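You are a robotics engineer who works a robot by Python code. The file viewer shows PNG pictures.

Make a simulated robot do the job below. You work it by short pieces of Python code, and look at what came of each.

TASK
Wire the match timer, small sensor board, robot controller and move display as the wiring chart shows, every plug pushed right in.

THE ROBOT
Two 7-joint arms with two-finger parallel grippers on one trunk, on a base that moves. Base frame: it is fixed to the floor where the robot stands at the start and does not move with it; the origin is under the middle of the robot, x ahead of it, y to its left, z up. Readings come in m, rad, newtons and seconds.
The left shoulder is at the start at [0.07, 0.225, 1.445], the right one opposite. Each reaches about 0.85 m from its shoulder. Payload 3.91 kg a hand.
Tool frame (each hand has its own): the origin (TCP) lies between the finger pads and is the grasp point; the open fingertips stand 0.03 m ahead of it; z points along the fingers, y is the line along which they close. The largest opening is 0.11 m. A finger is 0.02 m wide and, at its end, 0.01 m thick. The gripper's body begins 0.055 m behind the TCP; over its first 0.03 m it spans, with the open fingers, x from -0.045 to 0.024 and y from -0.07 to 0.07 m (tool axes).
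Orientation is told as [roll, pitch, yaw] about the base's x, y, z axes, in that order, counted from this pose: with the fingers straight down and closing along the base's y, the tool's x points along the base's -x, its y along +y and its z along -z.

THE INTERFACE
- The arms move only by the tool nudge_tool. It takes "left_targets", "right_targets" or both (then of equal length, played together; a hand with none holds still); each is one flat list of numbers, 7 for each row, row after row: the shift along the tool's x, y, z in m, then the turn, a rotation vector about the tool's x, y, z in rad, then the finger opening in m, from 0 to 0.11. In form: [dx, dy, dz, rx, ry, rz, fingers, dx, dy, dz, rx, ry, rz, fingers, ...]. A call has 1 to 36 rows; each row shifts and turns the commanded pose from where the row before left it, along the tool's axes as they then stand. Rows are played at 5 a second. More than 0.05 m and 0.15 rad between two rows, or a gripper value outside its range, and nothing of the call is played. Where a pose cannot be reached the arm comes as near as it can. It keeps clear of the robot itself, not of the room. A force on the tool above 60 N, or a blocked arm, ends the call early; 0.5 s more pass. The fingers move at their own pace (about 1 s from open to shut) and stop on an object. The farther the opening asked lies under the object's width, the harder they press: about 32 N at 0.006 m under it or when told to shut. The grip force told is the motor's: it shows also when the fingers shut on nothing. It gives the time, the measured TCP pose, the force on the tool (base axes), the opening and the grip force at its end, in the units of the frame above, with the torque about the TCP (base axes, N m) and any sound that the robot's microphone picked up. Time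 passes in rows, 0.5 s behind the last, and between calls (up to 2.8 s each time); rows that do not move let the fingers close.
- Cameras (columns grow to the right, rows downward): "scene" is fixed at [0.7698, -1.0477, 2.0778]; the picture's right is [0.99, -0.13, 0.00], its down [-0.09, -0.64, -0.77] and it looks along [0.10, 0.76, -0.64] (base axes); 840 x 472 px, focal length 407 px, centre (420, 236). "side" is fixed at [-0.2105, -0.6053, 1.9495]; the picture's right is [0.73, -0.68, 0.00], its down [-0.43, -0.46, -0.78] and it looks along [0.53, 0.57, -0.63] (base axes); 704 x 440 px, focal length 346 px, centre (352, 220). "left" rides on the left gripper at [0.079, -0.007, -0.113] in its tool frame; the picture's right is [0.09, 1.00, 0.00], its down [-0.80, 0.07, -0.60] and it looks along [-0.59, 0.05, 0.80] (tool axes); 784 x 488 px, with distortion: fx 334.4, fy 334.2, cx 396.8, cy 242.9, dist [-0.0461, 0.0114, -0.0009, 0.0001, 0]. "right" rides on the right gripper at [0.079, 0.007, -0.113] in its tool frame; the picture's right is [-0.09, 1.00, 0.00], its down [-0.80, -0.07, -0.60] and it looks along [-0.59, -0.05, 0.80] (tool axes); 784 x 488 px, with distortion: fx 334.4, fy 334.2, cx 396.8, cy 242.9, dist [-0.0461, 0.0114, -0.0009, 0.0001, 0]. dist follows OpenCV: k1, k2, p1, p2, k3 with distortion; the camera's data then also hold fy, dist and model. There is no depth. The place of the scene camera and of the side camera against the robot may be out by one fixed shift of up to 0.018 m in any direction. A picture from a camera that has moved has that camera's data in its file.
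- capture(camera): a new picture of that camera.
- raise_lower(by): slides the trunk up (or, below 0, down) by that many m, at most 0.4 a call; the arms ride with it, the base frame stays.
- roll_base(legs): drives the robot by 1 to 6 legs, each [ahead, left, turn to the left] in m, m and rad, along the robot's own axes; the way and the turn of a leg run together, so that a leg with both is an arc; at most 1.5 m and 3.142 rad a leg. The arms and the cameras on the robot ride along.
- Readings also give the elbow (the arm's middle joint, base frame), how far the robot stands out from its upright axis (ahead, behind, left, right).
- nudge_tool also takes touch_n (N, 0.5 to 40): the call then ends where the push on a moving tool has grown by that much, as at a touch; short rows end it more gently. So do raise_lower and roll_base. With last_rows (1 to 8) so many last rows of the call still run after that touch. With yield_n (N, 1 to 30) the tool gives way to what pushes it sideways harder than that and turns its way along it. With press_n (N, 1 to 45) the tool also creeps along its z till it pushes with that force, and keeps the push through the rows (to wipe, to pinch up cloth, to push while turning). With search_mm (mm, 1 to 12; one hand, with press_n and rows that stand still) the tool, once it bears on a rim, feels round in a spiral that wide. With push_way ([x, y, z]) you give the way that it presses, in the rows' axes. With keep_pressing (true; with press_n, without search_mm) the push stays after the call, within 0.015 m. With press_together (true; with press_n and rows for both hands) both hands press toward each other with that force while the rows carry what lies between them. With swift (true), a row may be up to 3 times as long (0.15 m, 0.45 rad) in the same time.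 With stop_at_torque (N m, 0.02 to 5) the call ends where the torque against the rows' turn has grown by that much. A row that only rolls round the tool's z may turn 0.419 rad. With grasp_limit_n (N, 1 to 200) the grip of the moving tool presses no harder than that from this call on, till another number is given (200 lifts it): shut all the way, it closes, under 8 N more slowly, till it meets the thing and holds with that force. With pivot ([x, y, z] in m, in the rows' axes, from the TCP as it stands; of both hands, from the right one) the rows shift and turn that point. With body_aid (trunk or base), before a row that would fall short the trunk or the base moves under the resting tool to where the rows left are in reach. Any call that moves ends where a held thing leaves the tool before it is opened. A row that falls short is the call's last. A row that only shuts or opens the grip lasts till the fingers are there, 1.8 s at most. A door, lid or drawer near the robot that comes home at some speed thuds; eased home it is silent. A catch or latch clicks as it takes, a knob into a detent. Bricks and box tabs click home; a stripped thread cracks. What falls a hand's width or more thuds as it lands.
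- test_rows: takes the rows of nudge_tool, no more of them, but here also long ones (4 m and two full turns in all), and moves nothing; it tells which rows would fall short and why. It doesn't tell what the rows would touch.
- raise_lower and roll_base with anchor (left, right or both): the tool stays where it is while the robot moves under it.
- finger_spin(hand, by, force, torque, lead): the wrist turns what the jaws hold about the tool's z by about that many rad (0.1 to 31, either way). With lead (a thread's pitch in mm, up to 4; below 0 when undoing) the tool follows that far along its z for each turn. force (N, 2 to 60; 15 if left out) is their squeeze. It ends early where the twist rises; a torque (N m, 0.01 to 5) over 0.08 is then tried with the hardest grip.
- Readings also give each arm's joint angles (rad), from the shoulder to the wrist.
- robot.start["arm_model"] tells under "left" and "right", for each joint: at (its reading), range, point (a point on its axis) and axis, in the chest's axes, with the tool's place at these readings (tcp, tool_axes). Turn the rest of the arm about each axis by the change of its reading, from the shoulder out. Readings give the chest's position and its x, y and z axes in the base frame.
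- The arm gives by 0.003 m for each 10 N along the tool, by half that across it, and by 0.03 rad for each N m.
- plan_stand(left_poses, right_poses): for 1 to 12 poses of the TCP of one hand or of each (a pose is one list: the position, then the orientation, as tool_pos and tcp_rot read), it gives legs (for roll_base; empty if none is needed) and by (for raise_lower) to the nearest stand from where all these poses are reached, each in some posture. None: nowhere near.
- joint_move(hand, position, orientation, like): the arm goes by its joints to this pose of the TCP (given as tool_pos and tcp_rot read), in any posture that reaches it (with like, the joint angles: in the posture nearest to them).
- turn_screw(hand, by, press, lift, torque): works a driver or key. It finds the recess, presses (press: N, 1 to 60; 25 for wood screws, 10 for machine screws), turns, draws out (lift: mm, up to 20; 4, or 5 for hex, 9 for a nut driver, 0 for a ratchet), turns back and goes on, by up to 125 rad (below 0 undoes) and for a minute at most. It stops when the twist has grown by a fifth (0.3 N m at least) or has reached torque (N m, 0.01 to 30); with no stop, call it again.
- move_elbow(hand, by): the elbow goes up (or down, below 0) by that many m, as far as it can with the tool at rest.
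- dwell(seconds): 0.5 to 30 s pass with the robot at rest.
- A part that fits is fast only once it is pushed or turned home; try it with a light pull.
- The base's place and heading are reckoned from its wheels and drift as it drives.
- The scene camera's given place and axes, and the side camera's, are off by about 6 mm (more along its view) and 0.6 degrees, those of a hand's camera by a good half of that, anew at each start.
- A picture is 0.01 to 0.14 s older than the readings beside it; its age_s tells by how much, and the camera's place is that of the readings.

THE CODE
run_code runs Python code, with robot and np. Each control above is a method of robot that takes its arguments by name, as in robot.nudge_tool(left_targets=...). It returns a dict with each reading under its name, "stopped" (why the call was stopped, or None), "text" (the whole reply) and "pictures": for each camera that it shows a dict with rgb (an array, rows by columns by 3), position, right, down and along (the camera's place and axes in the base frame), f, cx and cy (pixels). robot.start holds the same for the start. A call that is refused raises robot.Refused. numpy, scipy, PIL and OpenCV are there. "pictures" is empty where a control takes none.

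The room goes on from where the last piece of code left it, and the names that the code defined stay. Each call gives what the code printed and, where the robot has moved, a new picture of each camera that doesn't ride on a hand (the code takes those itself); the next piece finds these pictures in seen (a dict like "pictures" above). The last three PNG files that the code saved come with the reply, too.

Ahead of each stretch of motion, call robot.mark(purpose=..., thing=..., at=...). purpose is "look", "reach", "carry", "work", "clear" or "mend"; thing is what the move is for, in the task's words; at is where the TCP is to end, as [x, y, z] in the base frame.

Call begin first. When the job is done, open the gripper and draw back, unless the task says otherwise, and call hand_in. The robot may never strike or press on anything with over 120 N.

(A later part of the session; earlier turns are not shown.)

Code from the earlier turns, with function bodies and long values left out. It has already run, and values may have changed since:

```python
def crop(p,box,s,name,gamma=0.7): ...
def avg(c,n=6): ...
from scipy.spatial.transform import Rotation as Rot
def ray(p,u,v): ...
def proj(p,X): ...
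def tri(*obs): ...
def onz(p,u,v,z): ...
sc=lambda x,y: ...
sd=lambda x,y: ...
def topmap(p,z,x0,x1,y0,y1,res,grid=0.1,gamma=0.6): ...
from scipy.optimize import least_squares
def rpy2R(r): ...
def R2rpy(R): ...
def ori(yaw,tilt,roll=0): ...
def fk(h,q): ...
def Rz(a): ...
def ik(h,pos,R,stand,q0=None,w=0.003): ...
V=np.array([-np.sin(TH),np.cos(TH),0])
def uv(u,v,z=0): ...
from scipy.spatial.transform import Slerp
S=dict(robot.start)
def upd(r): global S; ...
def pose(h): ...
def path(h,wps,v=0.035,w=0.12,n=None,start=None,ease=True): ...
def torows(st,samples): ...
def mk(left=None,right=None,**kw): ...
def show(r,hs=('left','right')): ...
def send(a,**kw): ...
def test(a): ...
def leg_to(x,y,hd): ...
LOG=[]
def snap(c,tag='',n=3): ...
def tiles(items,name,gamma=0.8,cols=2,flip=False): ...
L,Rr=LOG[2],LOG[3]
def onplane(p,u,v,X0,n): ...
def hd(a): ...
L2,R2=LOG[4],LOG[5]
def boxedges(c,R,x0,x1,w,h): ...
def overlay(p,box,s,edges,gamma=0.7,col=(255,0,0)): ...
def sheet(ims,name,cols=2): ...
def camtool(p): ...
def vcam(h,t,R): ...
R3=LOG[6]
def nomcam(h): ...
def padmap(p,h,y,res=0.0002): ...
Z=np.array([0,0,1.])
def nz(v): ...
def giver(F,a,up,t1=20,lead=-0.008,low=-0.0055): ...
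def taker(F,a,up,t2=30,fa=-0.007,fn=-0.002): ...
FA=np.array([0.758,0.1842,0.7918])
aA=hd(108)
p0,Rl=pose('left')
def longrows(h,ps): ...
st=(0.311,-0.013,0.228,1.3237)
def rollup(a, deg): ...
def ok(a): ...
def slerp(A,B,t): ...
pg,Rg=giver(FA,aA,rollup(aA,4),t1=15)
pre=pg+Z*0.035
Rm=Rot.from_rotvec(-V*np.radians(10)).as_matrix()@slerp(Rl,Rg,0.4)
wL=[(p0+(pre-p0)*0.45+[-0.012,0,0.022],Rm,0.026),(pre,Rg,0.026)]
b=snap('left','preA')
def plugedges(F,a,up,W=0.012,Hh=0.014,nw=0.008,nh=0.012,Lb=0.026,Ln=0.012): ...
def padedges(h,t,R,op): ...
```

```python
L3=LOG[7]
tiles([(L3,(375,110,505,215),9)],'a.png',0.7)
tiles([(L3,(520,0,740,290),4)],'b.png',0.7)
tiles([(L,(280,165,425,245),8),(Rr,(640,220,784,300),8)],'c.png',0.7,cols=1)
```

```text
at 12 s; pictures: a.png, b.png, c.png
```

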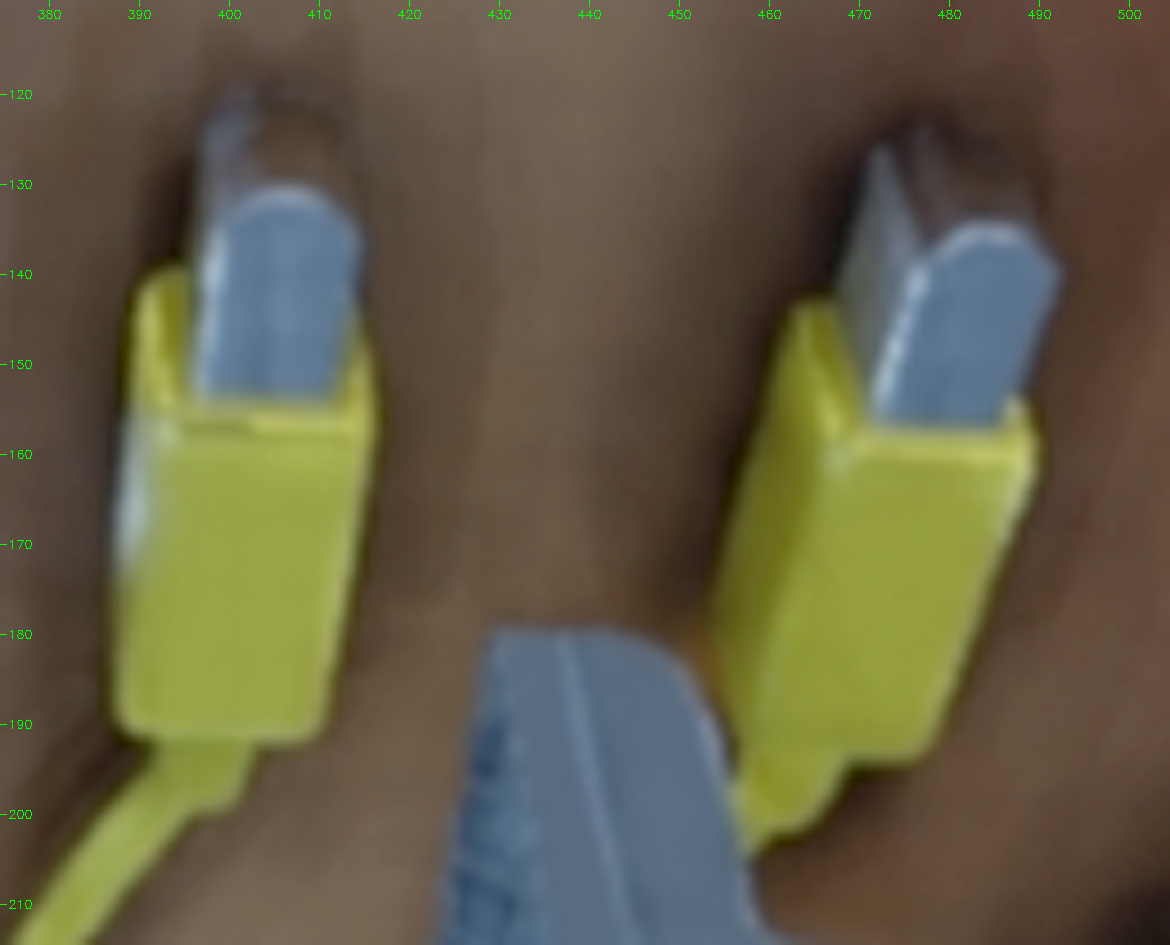

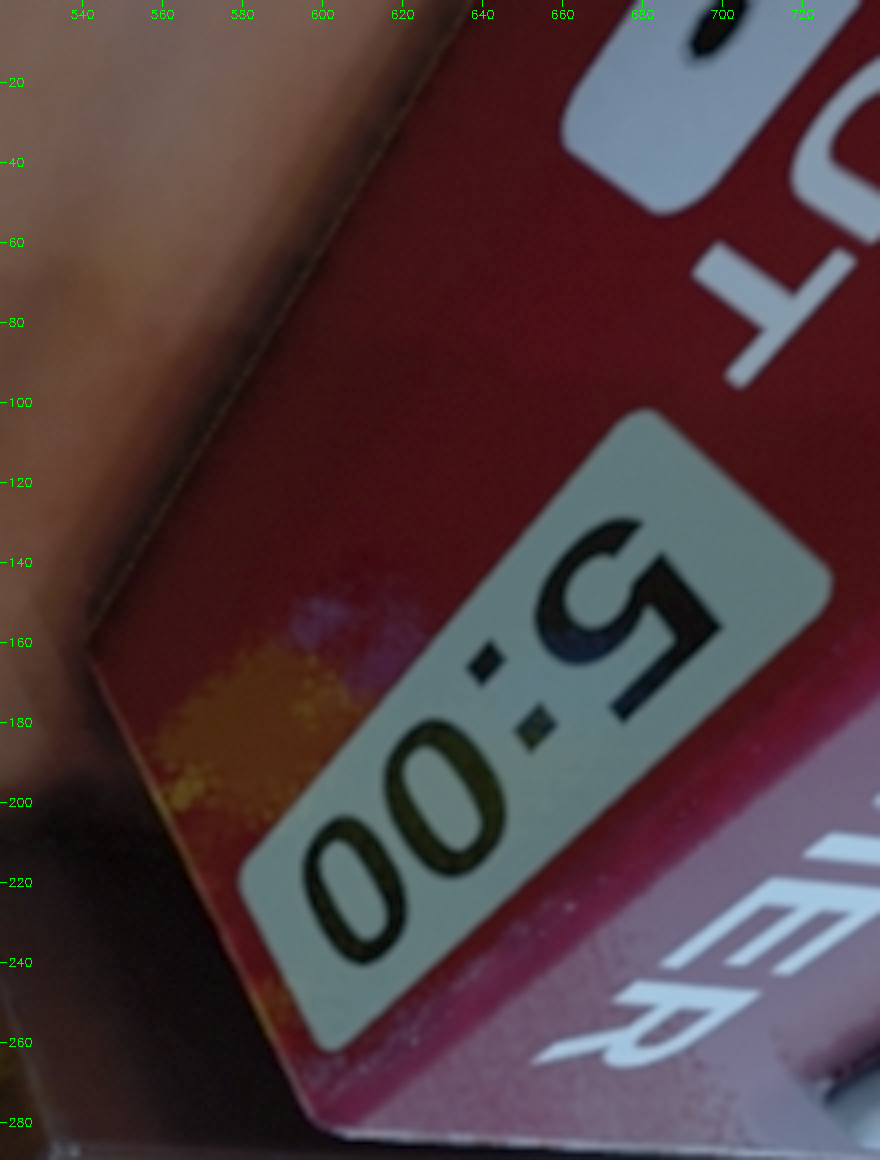

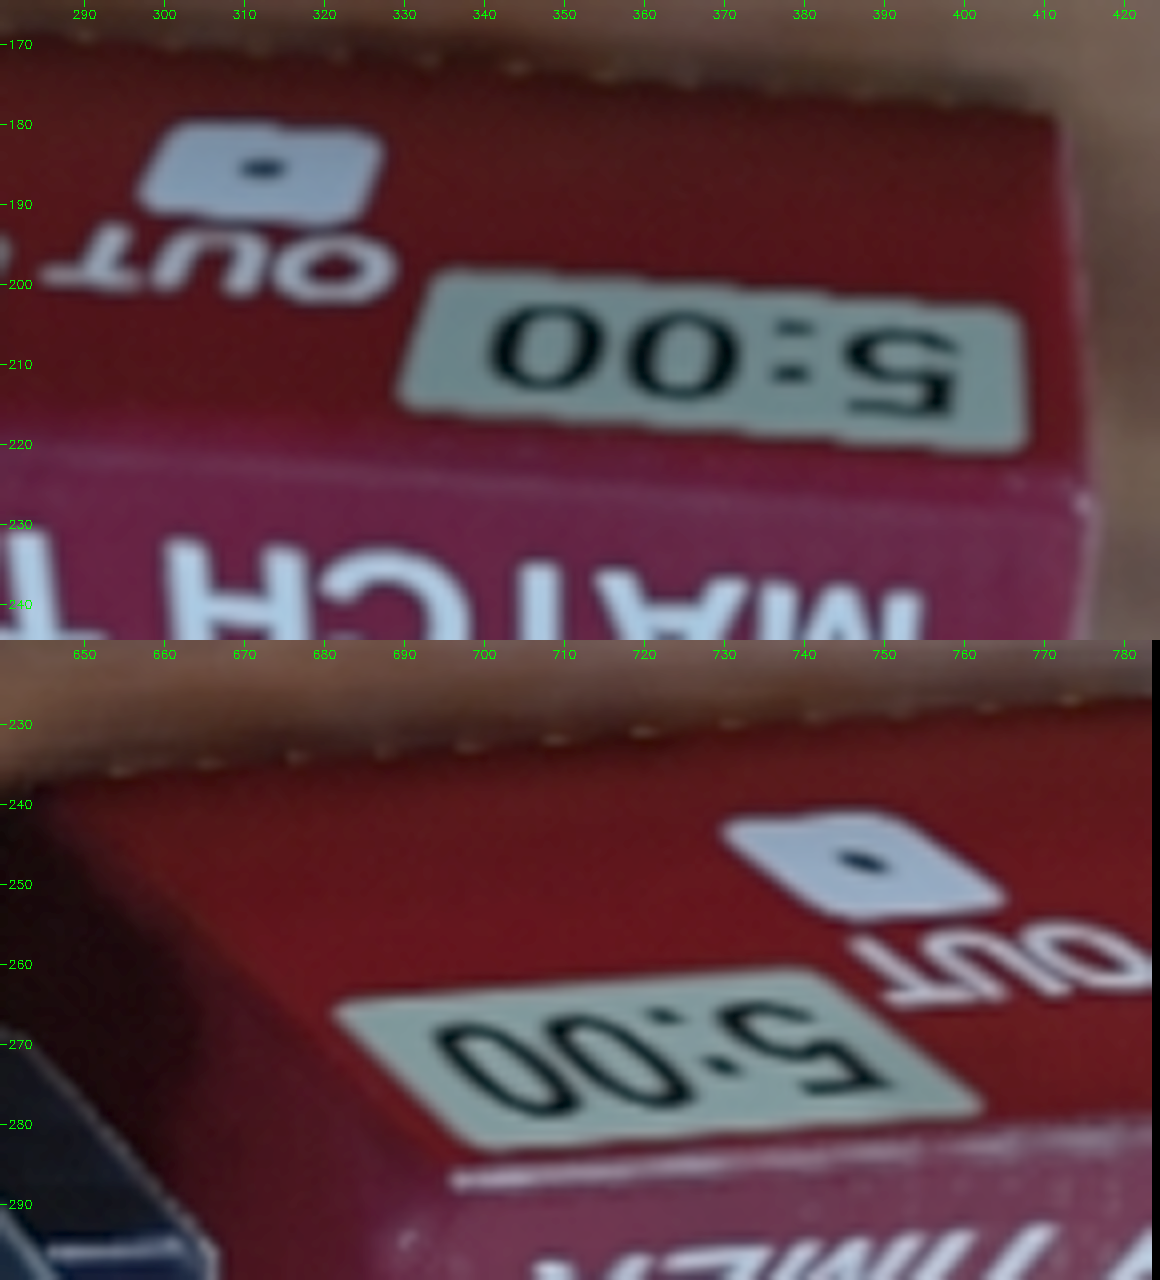

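```python
tiles([(L3,(325,165,465,240),8),(L3,(40,140,190,230),7)],'a.png',0.7,cols=1)
tiles([(R3,(660,10,784,165),7)],'b.png',0.7)
tiles([(R2,(620,115,750,225),6),(L3,(240,215,330,290),6)],'c.png',0.7)
```

```text
at 12 s; pictures: a.png, b.png, c.png
```

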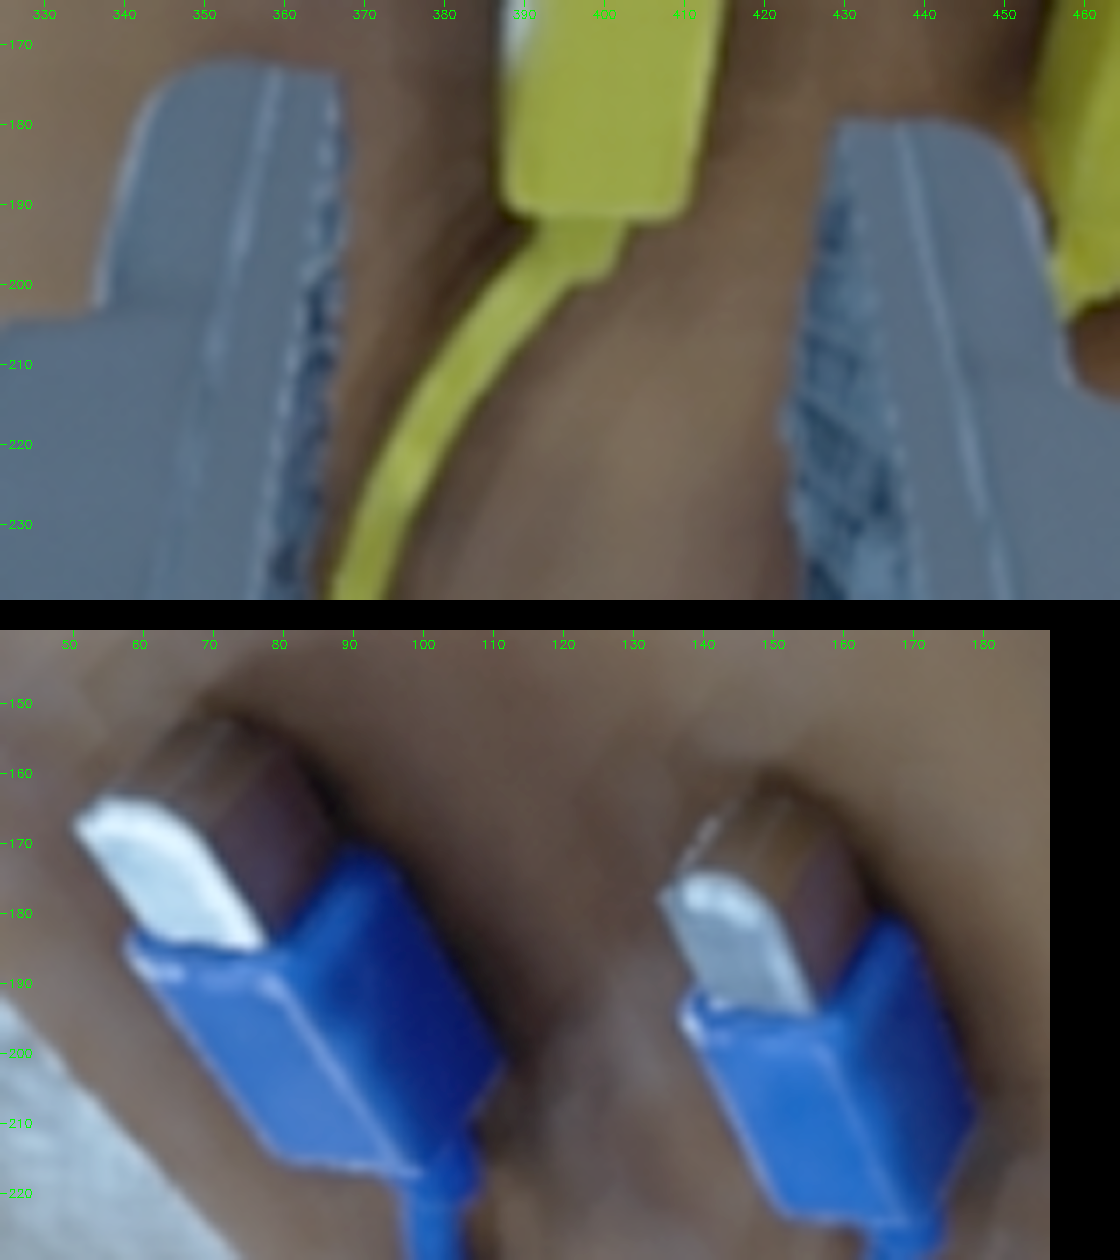

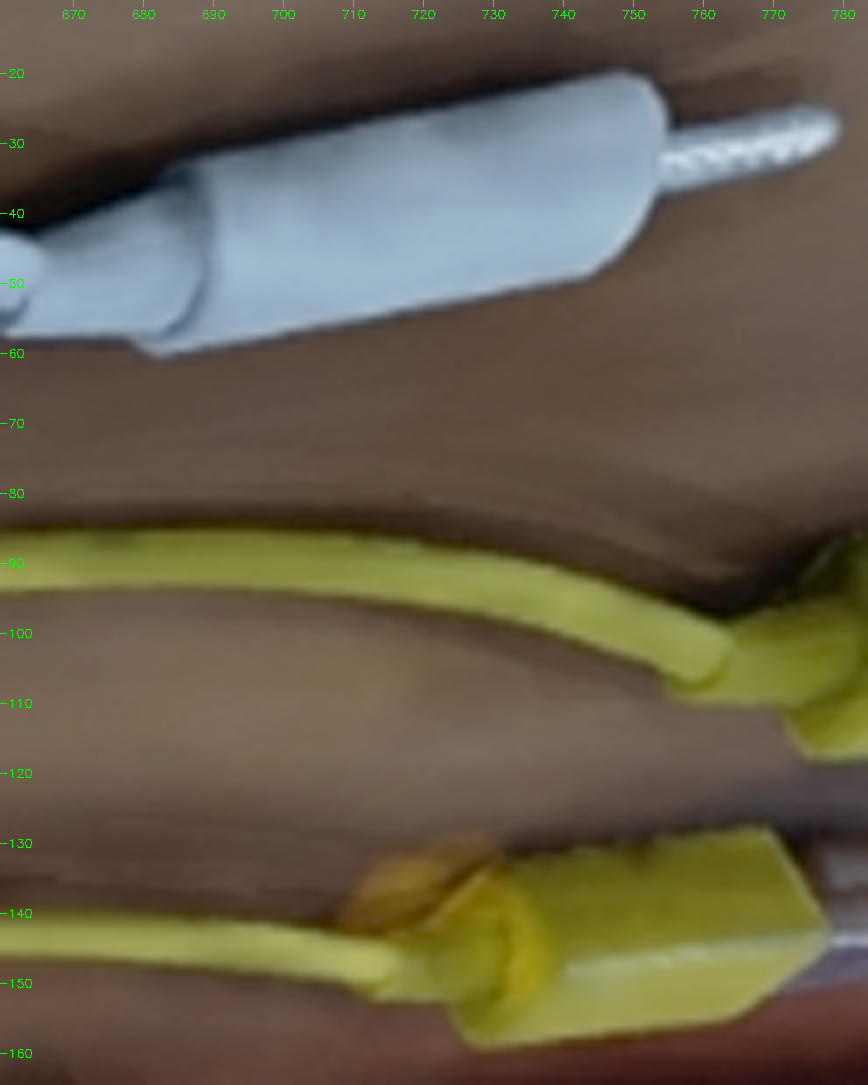

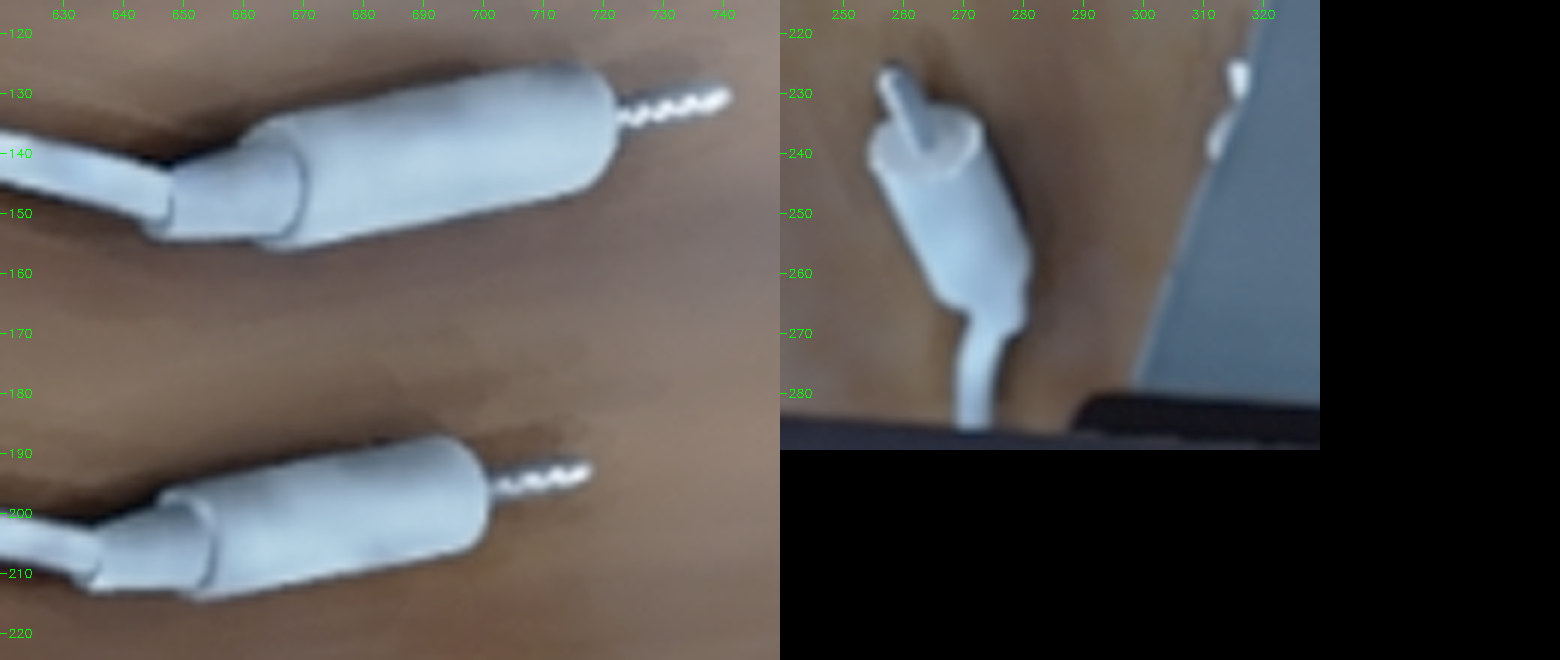

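```python
OBS={ 'OUT':{2:(312.3,185.6),4:(270.9,277.9),3:(747.25,247.1),7:(699,6.3)},
'Tfoot':{2:(292.9,192.8),3:(747.3,256.6),7:(696,63.8)},
'dot1':{3:(722.75,266.6),7:(641,165.5)},'dot2':{3:(729.75,272.75),7:(653.25,181.5)},'zero':{3:(702.9,273.25),7:(608,222)},
'w1tip':{3:(623.5,83.5),5:(741.3,130.7),7:(257.5,225.5)},'w2tip':{3:(617.1,129.6),5:(718.2,192.8),6:(779.2,27.4),7:(315.8,225.2)},
'Atip':{2:(217.3,72.3),4:(115.7,116.7),3:(692.7,172.3),7:(406.3,130.6)},'Btip':{2:(231.3,123.7),3:(679.7,207.5),7:(484,134.8),4:(148.2,187.6)},
'Anear':{2:(200.3,67.2),4:(85.3,108),7:(396,154.2)},'Afar':{2:(202.7,79),4:(92.7,125.3),7:(412,154.4)},
'Bnear':{2:(215.2,118.3),4:(122.3,181.3),7:(471,157)},'Bfar':{2:(218,129.5),4:(128.7,195),7:(485.6,157)},
'DATA':{3:(411.2,270.3),6:(391.4,229.2)},'CLOCK':{2:(90.6,166.8),6:(599.2,213.9)},
'Bcorner':{3:(668.3,205),5:(771.5,286.7),6:(778,142.4),2:(214.5,117),4:(120,177.5),7:(467.5,158.5)}}
FING=[('left',0.11,1,-1,(270.5,166.5)),('left',0.11,-1,-1,(276.1,205.5)),('left',0.11,1,1,(520.9,188.5)),('left',0.11,-1,1,(509.1,222.5)),
('left',0.0258,1,-1,(366.7,173.9)),('left',0.0258,1,1,(429.2,179.5)),('left',0.0258,-1,1,(422,217)),
('right',0.1102,1,-1,(269.5,185.9)),('right',0.1102,-1,-1,(281.1,218.5)),('right',0.1102,1,1,(512.7,166.9)),('right',0.1102,-1,1,(508.1,203.9))]
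NOM={h:nomcam(h) for h in('left','right')}
NOM['left']=(np.array([0.0785,-0.0074,-0.1128]),NOM['left'][1]);NOM['right']=(np.array([0.0785,0.0074,-0.1128]),NOM['right'][1])
def fused(p):
    c,Rc=NOM[p['cam']];M=Rot.from_matrix(np.stack([p['right'],p['down'],p['along']],1)).as_matrix()
    R2_=M@Rc.T;t,R=p['pose'];Rf=Rot.from_matrix([R,R2_]).mean().as_matrix()
    return (t+p['position']-Rf@c)/2,Rf
INTR={k:LOG[5][k] for k in('f','fy','cx','cy','dist')}
def mkcam(t,R,c,Rc):
    M=R@Rc;p=dict(INTR);p.update(position=t+R@c,right=M[:,0],down=M[:,1],along=M[:,2]);return p
rv=lambda w:Rot.from_rotvec(w).as_matrix()
def BA(sp=0.0005,sr=0.0015,verbose=True):
    global CAL,PTS,FPAR
    ids=sorted({i for o in OBS.values() for i in o});names=list(OBS)
    F={i:fused(LOG[i]) for i in ids}
    X0=np.array([tri(*[(mkcam(*F[i],*NOM[LOG[i]['cam']]),*q) for i,q in OBS[n].items()])[0] for n in names])
    def unpack(x):
        cal={h:(NOM[h][0]+x[6*k:6*k+3],rv(x[6*k+3:6*k+6])@NOM[h][1]) for k,h in enumerate(('left','right'))}
        d=x[15:15+6*len(ids)].reshape(-1,6);ps={i:(F[i][0]+d[k,:3],rv(d[k,3:])@F[i][1]) for k,i in enumerate(ids)}
        return cal,x[12:15],d,ps,X0+x[15+6*len(ids):].reshape(-1,3)
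    def f(x,detail=False):
        cal,fp,d,ps,X=unpack(x);res=[];det={}
        for i in ids:
            ks=[k for k,n in enumerate(names) if i in OBS[n]]
            e=proj(mkcam(*ps[i],*cal[LOG[i]['cam']]),X[ks])-np.array([OBS[names[k]][i] for k in ks])
            res.append(e.ravel()/0.5);det[i]={names[k]:np.round(ee,1).tolist() for k,ee in zip(ks,e) if np.abs(ee).max()>0.9}
        fe=[]
        for h,op,sx,sy,q in FING:
            e=proj(mkcam(np.zeros(3),np.eye(3),*cal[h]),[sx*(0.01+fp[0]),sy*(op+fp[1])/2,0.03+fp[2]])[0]-q;res.append(e/0.7);fe.append(np.round(e,1).tolist())
        if detail: return det,fe
        res+=[x[:12]/np.tile([.003]*3+[.005]*3,2),fp/[.001,.003,.0015],(d/([sp]*3+[sr]*3)).ravel()]
        return np.concatenate(res)
    s=least_squares(f,np.zeros(15+6*len(ids)+3*len(names)),x_scale=1e-3,loss='soft_l1',f_scale=2)
    CAL,FPAR,d,ps,X=unpack(s.x);PTS=dict(zip(names,X))
    for i in ids: LOG[i]['adj']=ps[i]
    if verbose:
        sd=np.sqrt(np.diag(np.linalg.inv(s.jac.T@s.jac)))
        print('cost',s.cost,'cal',s.x[:12]*1e3,'\nsd',sd[:15]*1e3,'\nfinger',FPAR*1e3);print(d*1e3);print(*f(s.x,True),sep='\n')
        for n in names: print(n,PTS[n])
def cam(i):
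    p=LOG[i] if isinstance(i,int) else i
    q=mkcam(*p.get('adj',fused(p)),*CAL[p['cam']]);q['rgb']=p['rgb'];return q
BA()
```

```text
cost 33.719937953094195 cal [-4.8705  1.0908  6.3251  0.05    0.7939 -4.5047 -3.4026  1.3165  1.5733 -0.9366  1.4296 -6.4442] 
sd [0.5335 0.4282 0.9884 2.3141 2.8824 2.0717 0.6109 0.5311 1.0257 2.6281 3.4371 2.0102 0.1283 0.4144 1.0474] 
finger [-0.394   1.9407 -0.2262]
[[-0.0232  0.2119 -0.1095 -0.0486  0.0886  0.3678]
 [-0.1738 -0.1801 -0.1554 -0.2523  0.3476 -0.0946]
 [-0.0562 -0.1522  0.1269 -0.1631  0.1004  0.1744]
 [-0.3514  0.1893  0.0582  0.0835  0.2873  0.5536]
 [ 0.1245 -0.045   0.0972  0.4154 -0.2066 -0.1033]
 [ 0.516  -0.0208 -0.0183 -0.0494 -0.3964  0.0212]]
{2: {'Tfoot': [1.1, -0.2], 'Bcorner': [-1.0, -0.1]}, 3: {}, 4: {'Bcorner': [0.0, 1.0]}, 5: {}, 6: {}, 7: {'Anear': [-0.1, -0.9]}}
[[-0.1, 0.2], [-0.5, -0.6], [-0.2, -0.6], [-0.5, 0.7], [-0.0, 0.6], [-0.2, 0.3], [1.1, -0.6], [0.2, -0.5], [0.2, 1.4], [-0.1, -0.1], [-0.2, -0.1]]
OUT [0.8187 0.2915 0.8168]
Tfoot [0.8215 0.2799 0.8314]
dot1 [0.8294 0.248  0.8419]
dot2 [0.8295 0.248  0.8507]
zero [0.8353 0.2244 0.8485]
w1tip [0.6963 0.0959 0.7858]
w2tip [0.7326 0.1099 0.7863]
Atip [0.7577 0.2008 0.7928]
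Btip [0.7952 0.2129 0.7929]
Anear [0.7576 0.1875 0.794 ]
Afar [0.7654 0.19   0.7944]
Bnear [0.7945 0.2003 0.795 ]
Bfar [0.8025 0.2027 0.7948]
DATA [ 0.8987 -0.0512  0.8153]
CLOCK [0.8608 0.1045 0.8156]
Bcorner [0.794  0.1982 0.7934]
at 12 s; pictures: none, as the robot has not moved
```

```python
ZT=0.7805
print(pre,np.degrees(R2rpy(Rg)),LOG[7]['adj'][0])
FA=(PTS['Anear']+PTS['Afar'])/2-Z*0.006;aA=hd(107.8)
FB=(PTS['Bnear']+PTS['Bfar'])/2-Z*0.0065;aB=hd(107.8)
E=plugedges(FA,aA,Z,Hh=0.015)+plugedges(FB,aB,Z,Hh=0.015)
sheet([overlay(cam(7),(360,110,500,225),5,E+padedges('left',*LOG[7]['adj'],0.0277)),overlay(cam(4),(20,85,160,205),5,E),overlay(cam(3),(630,150,710,230),7,E),overlay(cam(5),(700,225,784,310),7,E)],'a.png')
```

```text
[0.7534 0.1926 0.8528] [  4.1406 -14.9626 -73.0708] [0.7528 0.1923 0.8529]
at 12 s; pictures: a.png
```

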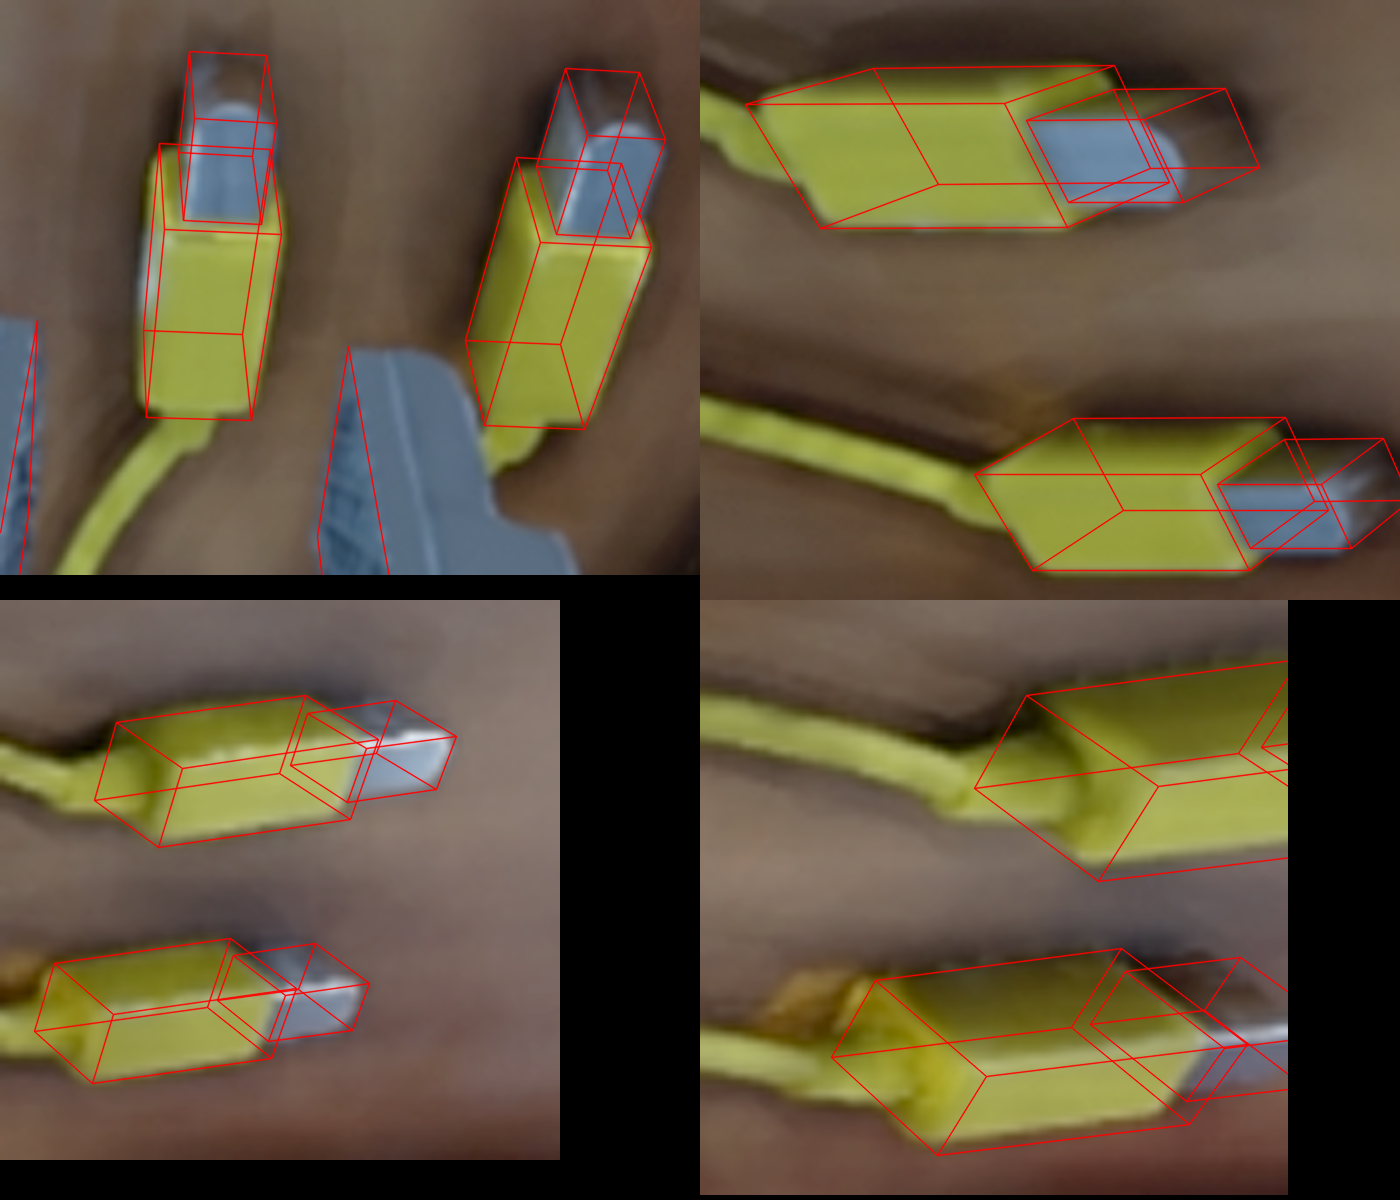

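```python
def setpose(h,p):
    t,R=p.get('adj',fused(p));S[h+'_tool_pos']=list(t);S[h+'_tcp_rot']=list(R2rpy(R))
setpose('left',LOG[7])
FA[2]=0.7878
pg,Rg=giver(FA,aA,rollup(aA,4),t1=15,lead=-0.008,low=-0.005)
a=mk(left=[(pg+Z*0.012,Rg,0.026),(pg,Rg,0.026)],v=0.012)
r=send(a,touch_n=4)
print(pg)
if r['stopped'] is None:
    r=send({'left_targets':[0,0,0,0,0,0,0.0]})
b=snap('left','gripA')
sheet([overlay(cam(b),(330,130,470,270),7,plugedges(FA,aA,Z,W=0.0125))],'a.png')
```

```text
t 14.5 stopped: None
left [0.7557 0.196  0.814 ] [  4.35 -15.01 -73.28] F [-0.1, -0.1, 0.2] T [-0.04, -0.01, 0.02] op 0.0258 0.0 q [0.171, -0.023, 0.002, 1.354, -1.026, -1.299, -0.473] el [0.399, 0.2298, 1.0327]
  > left joints allow a turn about the tool's z of: [4.189, -1.047]
[0.7568 0.1972 0.8143]
t 15.3 stopped: None
left [0.7556 0.1961 0.8142] [  4.35 -15.01 -73.28] F [0.8, 0.7, 0.3] T [0.02, 0.0, -0.02] op 0.0119 32.4 q [0.173, -0.024, 0.005, 1.354, -1.03, -1.302, -0.473] el [0.399, 0.2298, 1.0327]
  > left joints allow a turn about the tool's z of: [4.189, -1.047]
pic 9 left gripA
at 15 s; pictures: scene, side, a.png
```

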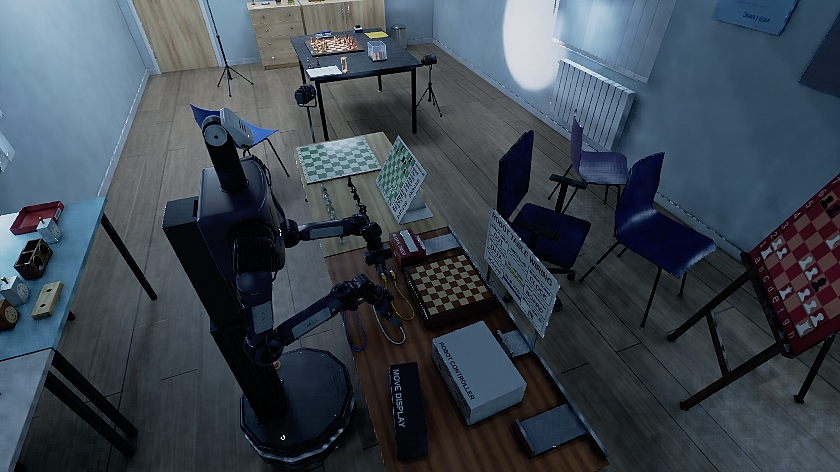

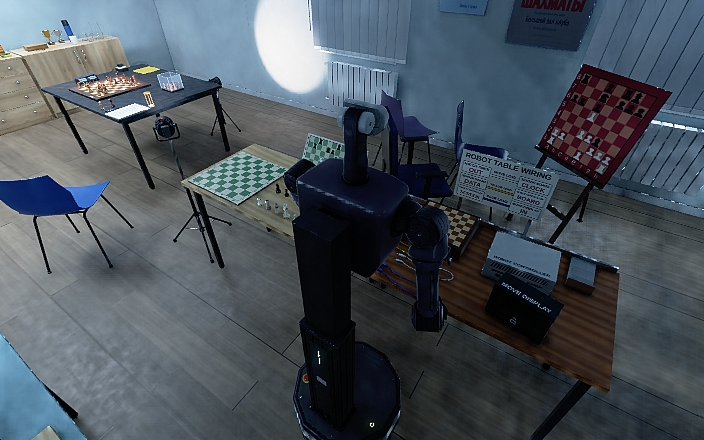

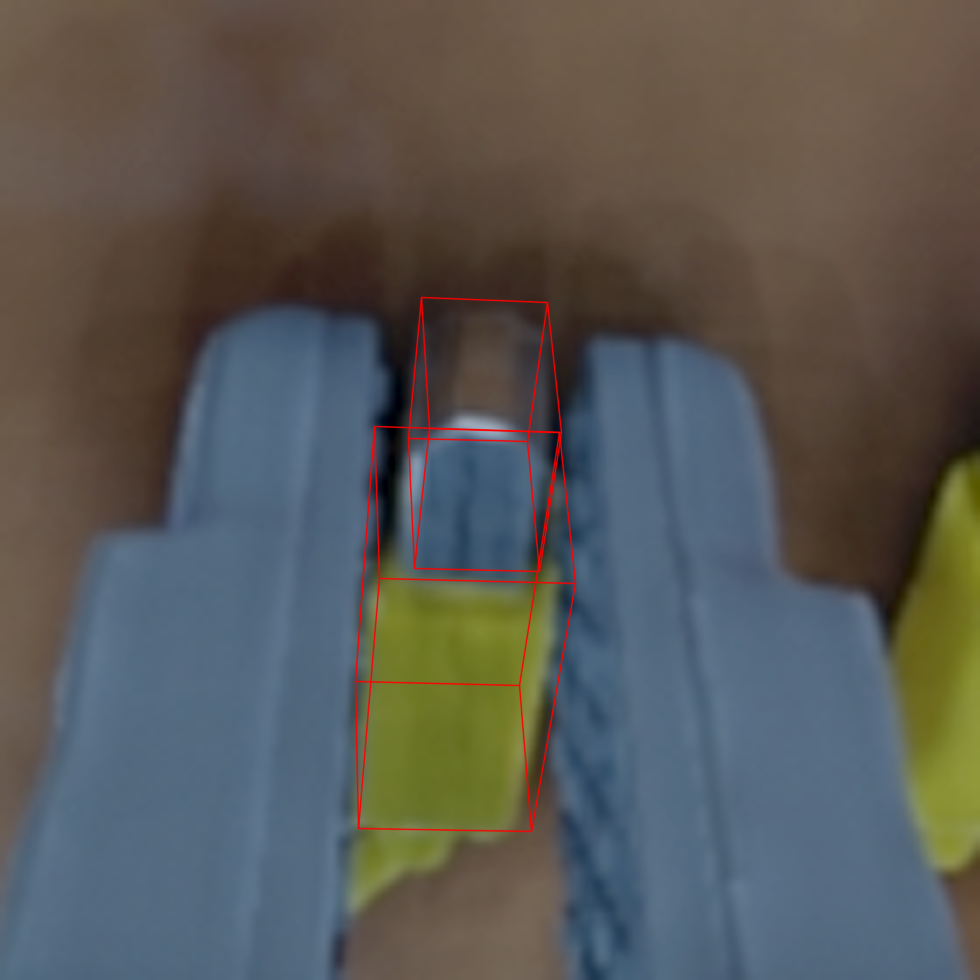

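```python
OB={'timer':(np.array([0.8187,0.2915,0]),13.3,0.11,0.092,0.09),'board':(np.array([0.8798,0.0266,0]),13.5,0.29,0.147,0.066),
    'ctrl':(np.array([0.945,-0.352,0]),16,0.2,0.138,0.12),'disp':(np.array([0.755,-0.45,0]),0,0.09,0.115,0.16)}
def hull(op=0.03):
    pts=[]
    for y in np.linspace(-.07,.07,5):
        for x in(-.045,-.01,.024):
            for z in(-.055,-.085): pts.append((x,y,z,0))
    for s in(-1,1):
        for x in(-.01,.01):
            pts+=[(x,s*op/2,.03,0),(x,s*(op/2+.01),.03,0),(x,s*(op/2+.018),0,0),(x,s*(op/2+.018),-.04,0)]
    pts+=[(.079,0,-.113,.028),(.05,0,-.11,.025),(-.005,.03,-.11,.045),(-.005,-.03,-.11,.045),(0,0,-.15,.05),(0,0,-.19,.055)]
    return np.array(pts)
def clear(t,R,op=0.03):
    Hh=hull(op);W=Hh[:,:3]@R.T+t;out={'table':(W[:,2]-Hh[:,3]-ZT).min()}
    for n,(c,yaw,dep,hw,ht) in OB.items():
        q=np.stack([(W-c)@hd(yaw)-dep/2,(W-c)@hd(yaw+90),W[:,2]-ZT-ht/2],1);d=np.abs(q)-[dep/2,hw,ht/2]
        out[n]=(np.linalg.norm(np.maximum(d,0),axis=1)+np.minimum(d.max(1),0)-Hh[:,3]).min()
    return out
def checkpath(a):
    for k,rows in a.items():
        h=k.split('_')[0];p,R=pose(h);m={}
        for i,r_ in enumerate(np.array(rows).reshape(-1,7)):
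            p=p+R@r_[:3];R=R@rv(r_[3:6])
            for n,d in clear(p,R,max(r_[6],0.012)).items():
                if n not in m or d<m[n][0]: m[n]=(round(float(d),3),i+1)
        print(h,m)
    print(len(rows)//7,'rows:',ok(a))
setpose('left',LOG[9]);tl,Rl=pose('left')
Ft=Rl.T@(FA-tl);Ft[1]=0;at=Rl.T@aA;at[1]=0;at=nz(at);bt=Rl.T@Z;bt[1]=0;bt=nz(bt-at*(bt@at));print(Ft,at,bt)
def hold_pose(Ft,at,bt,F,a,b):
    R=np.stack([a,b,np.cross(a,b)],1)@np.stack([at,bt,np.cross(at,bt)],1).T
    return F-R@Ft,R
H=np.array([0.78,0.01,0.905]);aH=hd(45)
ph,Rh=hold_pose(Ft,at,bt,H,aH,hd(135));pt,Rt=taker(H,aH,Z)
wl=[(tl+[-0.008,-0.008,0.045],slerp(Rl,Rh,0.08),0),(tl+(ph-tl)*0.5+[-0.01,0,0.045],slerp(Rl,Rh,0.5),0),(ph,Rh,0)]
wr=[(pt-0.045*Rt[:,2],Rt,0.034)]
a=mk(left=wl,right=wr);checkpath(a)
```

```text
[-0.0016  0.      0.028 ] [ 0.9659  0.     -0.259 ] [-0.259   0.     -0.9659]
left {'table': (0.016, 1), 'timer': (0.026, 1), 'board': (0.06, 18), 'ctrl': (0.26, 18), 'disp': (0.339, 18)}
right {'table': (0.063, 1), 'timer': (0.209, 1), 'board': (0.093, 1), 'ctrl': (0.127, 1), 'disp': (0.183, 1)}
18 rows: every row is in reach
at 15 s; pictures: scene, side
```

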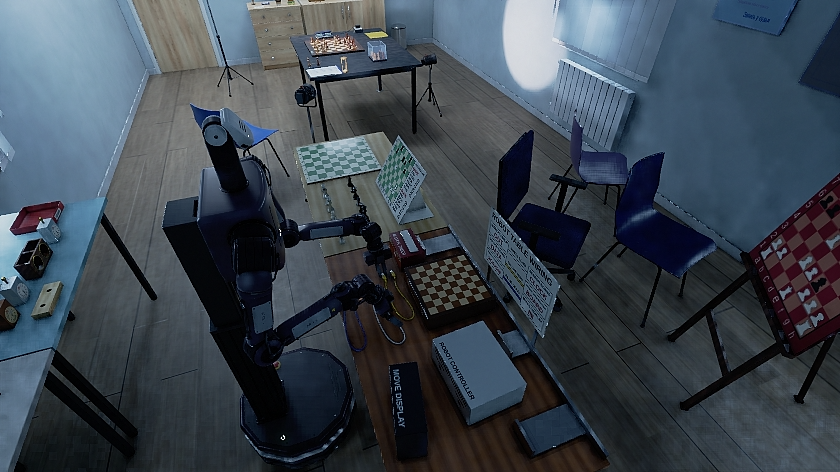

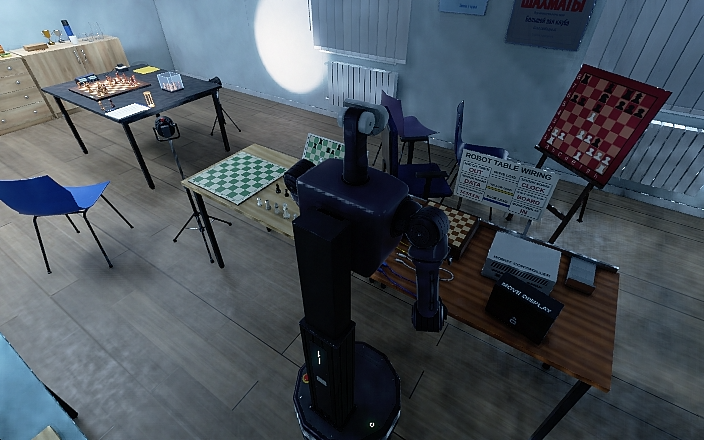

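```python
robot.mark(purpose='carry',thing='yellow lead',at=list(map(float,ph)))
r=send(a)
b=snap('left','pass');c=snap('right','pass')
setpose('left',b);tl,Rl=pose('left')
E=plugedges(tl+Rl@Ft,Rl@at,Rl@bt,W=0.012)
crop(b,(0,0,784,488),1.3,'a.png',0.8);crop(c,(0,0,784,488),1.3,'b.png',0.8)
sheet([overlay(cam(b),(330,130,470,270),5,E),overlay(cam(c),(320,130,460,270),5,E)],'c.png')
```

```text
t 22.0 stopped: None
left [0.7666 0.0362 0.9057] [  90.07   -0.06 -150.  ] F [0.5, 0.3, 0.0] T [-0.01, 0.01, 0.01] op 0.0118 32.2 q [0.103, 0.061, -0.19, 1.171, -1.127, 0.211, -1.815] el [0.3705, 0.2487, 1.0261]
right [ 0.7422 -0.0286  0.9602] [ -0.29 -30.02  45.21] F [0.2, 0.5, 0.4] T [0.02, 0.0, -0.01] op 0.0336 0.1 q [0.241, 0.723, -0.565, 2.14, -1.192, -0.897, 1.51] el [0.5389, -0.386, 1.1013]
  > left joints allow a turn about the tool's z of: [2.793, -2.094]
  > right joints allow a turn about the tool's z of: [1.92, -4.887]
pic 10 left pass
pic 11 right pass
at 22 s; pictures: scene, side, a.png, b.png, c.png
```

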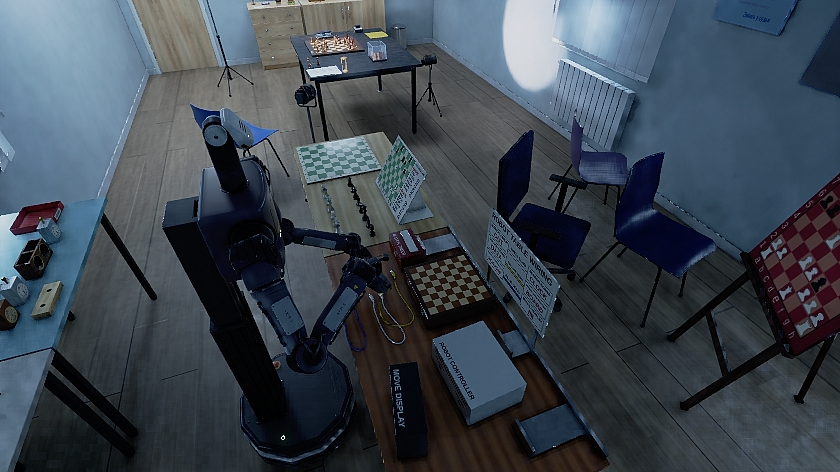

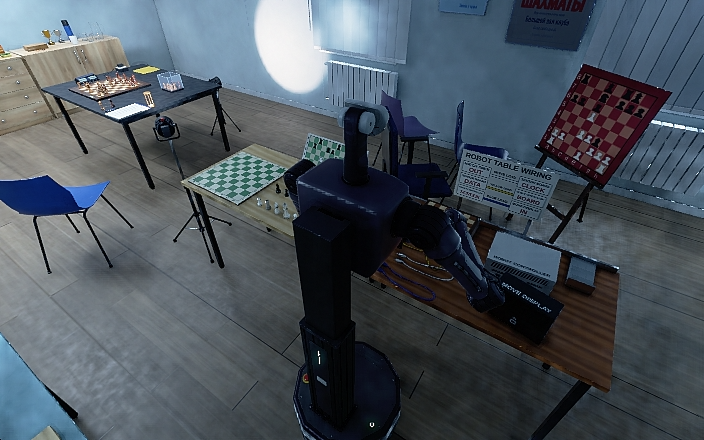

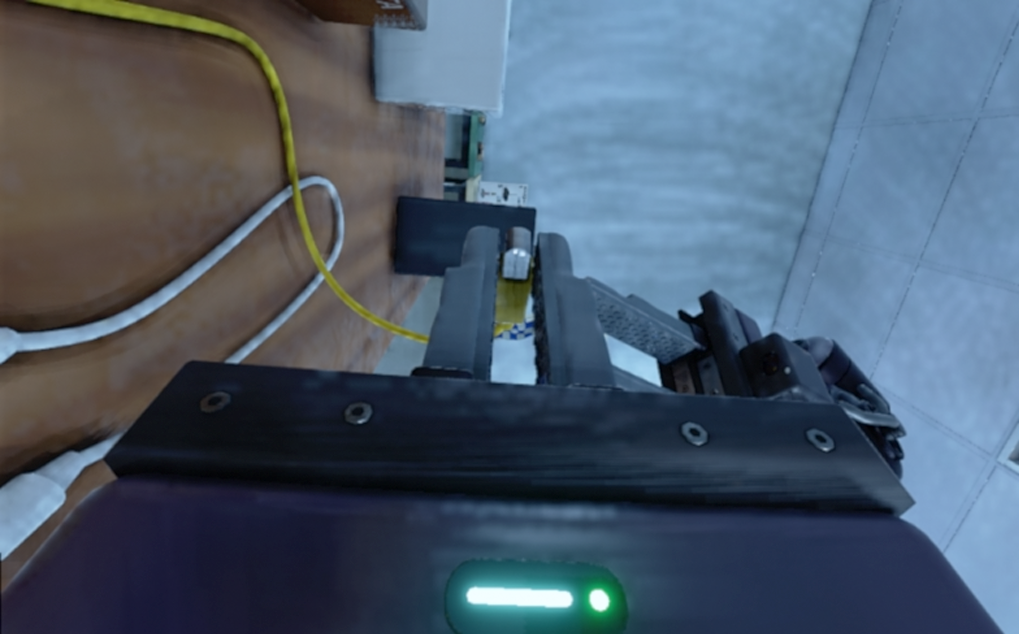

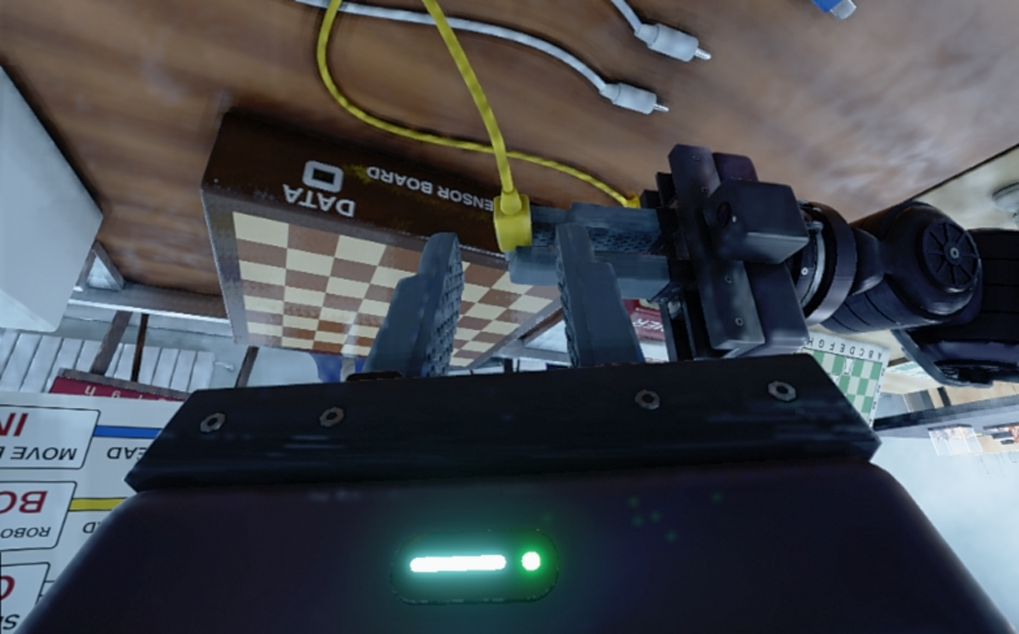

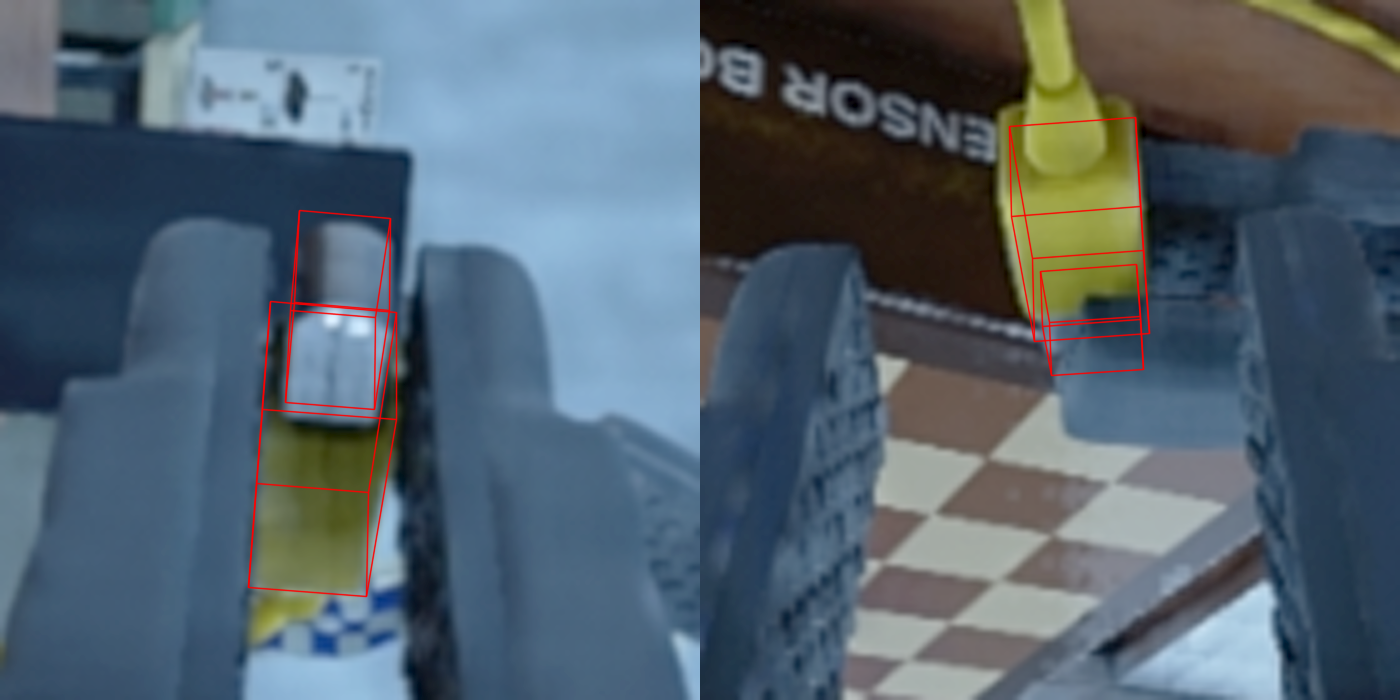

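```python
setpose('right',LOG[11])
F=tl+Rl@Ft-0.001*aH-0.0008*Z-0.0006*hd(135);a_=Rl@at;n_=np.cross(a_,Rl@bt);print(F,a_,n_)
pt,Rt=taker(F,a_,n_)
robot.mark(purpose='reach',thing='yellow lead',at=list(map(float,pt)))
a=mk(right=[(pt,Rt,0.030)],v=0.012);print(ok(a))
r=send(a)
c=snap('right','take');b=snap('left','take')
E=plugedges(F,a_,Rl@bt,W=0.012)
sheet([overlay(cam(b),(330,130,470,270),5,E),overlay(cam(c),(320,130,460,270),5,E)],'c.png')
print(pt,fused(c)[0])
```

```text
[0.7796 0.0098 0.9051] [ 0.7074  0.7068 -0.0022] [0.0011 0.002  1.    ]
every row is in reach
t 24.3 stopped: None
right [ 0.7577 -0.0113  0.9247] [  0.29 -30.19  44.86] F [0.1, 1.1, 0.1] T [0.0, -0.02, 0.0] op 0.0305 0.1 q [0.232, 0.682, -0.641, 2.011, -0.967, -0.897, 1.299] el [0.5377, -0.3792, 1.0945]
  > right joints allow a turn about the tool's z of: [2.967, -5.236]
pic 12 right take
pic 13 left take
[ 0.7579 -0.0119  0.9242] [ 0.7578 -0.0115  0.9251]
at 24 s; pictures: scene, side, c.png
```

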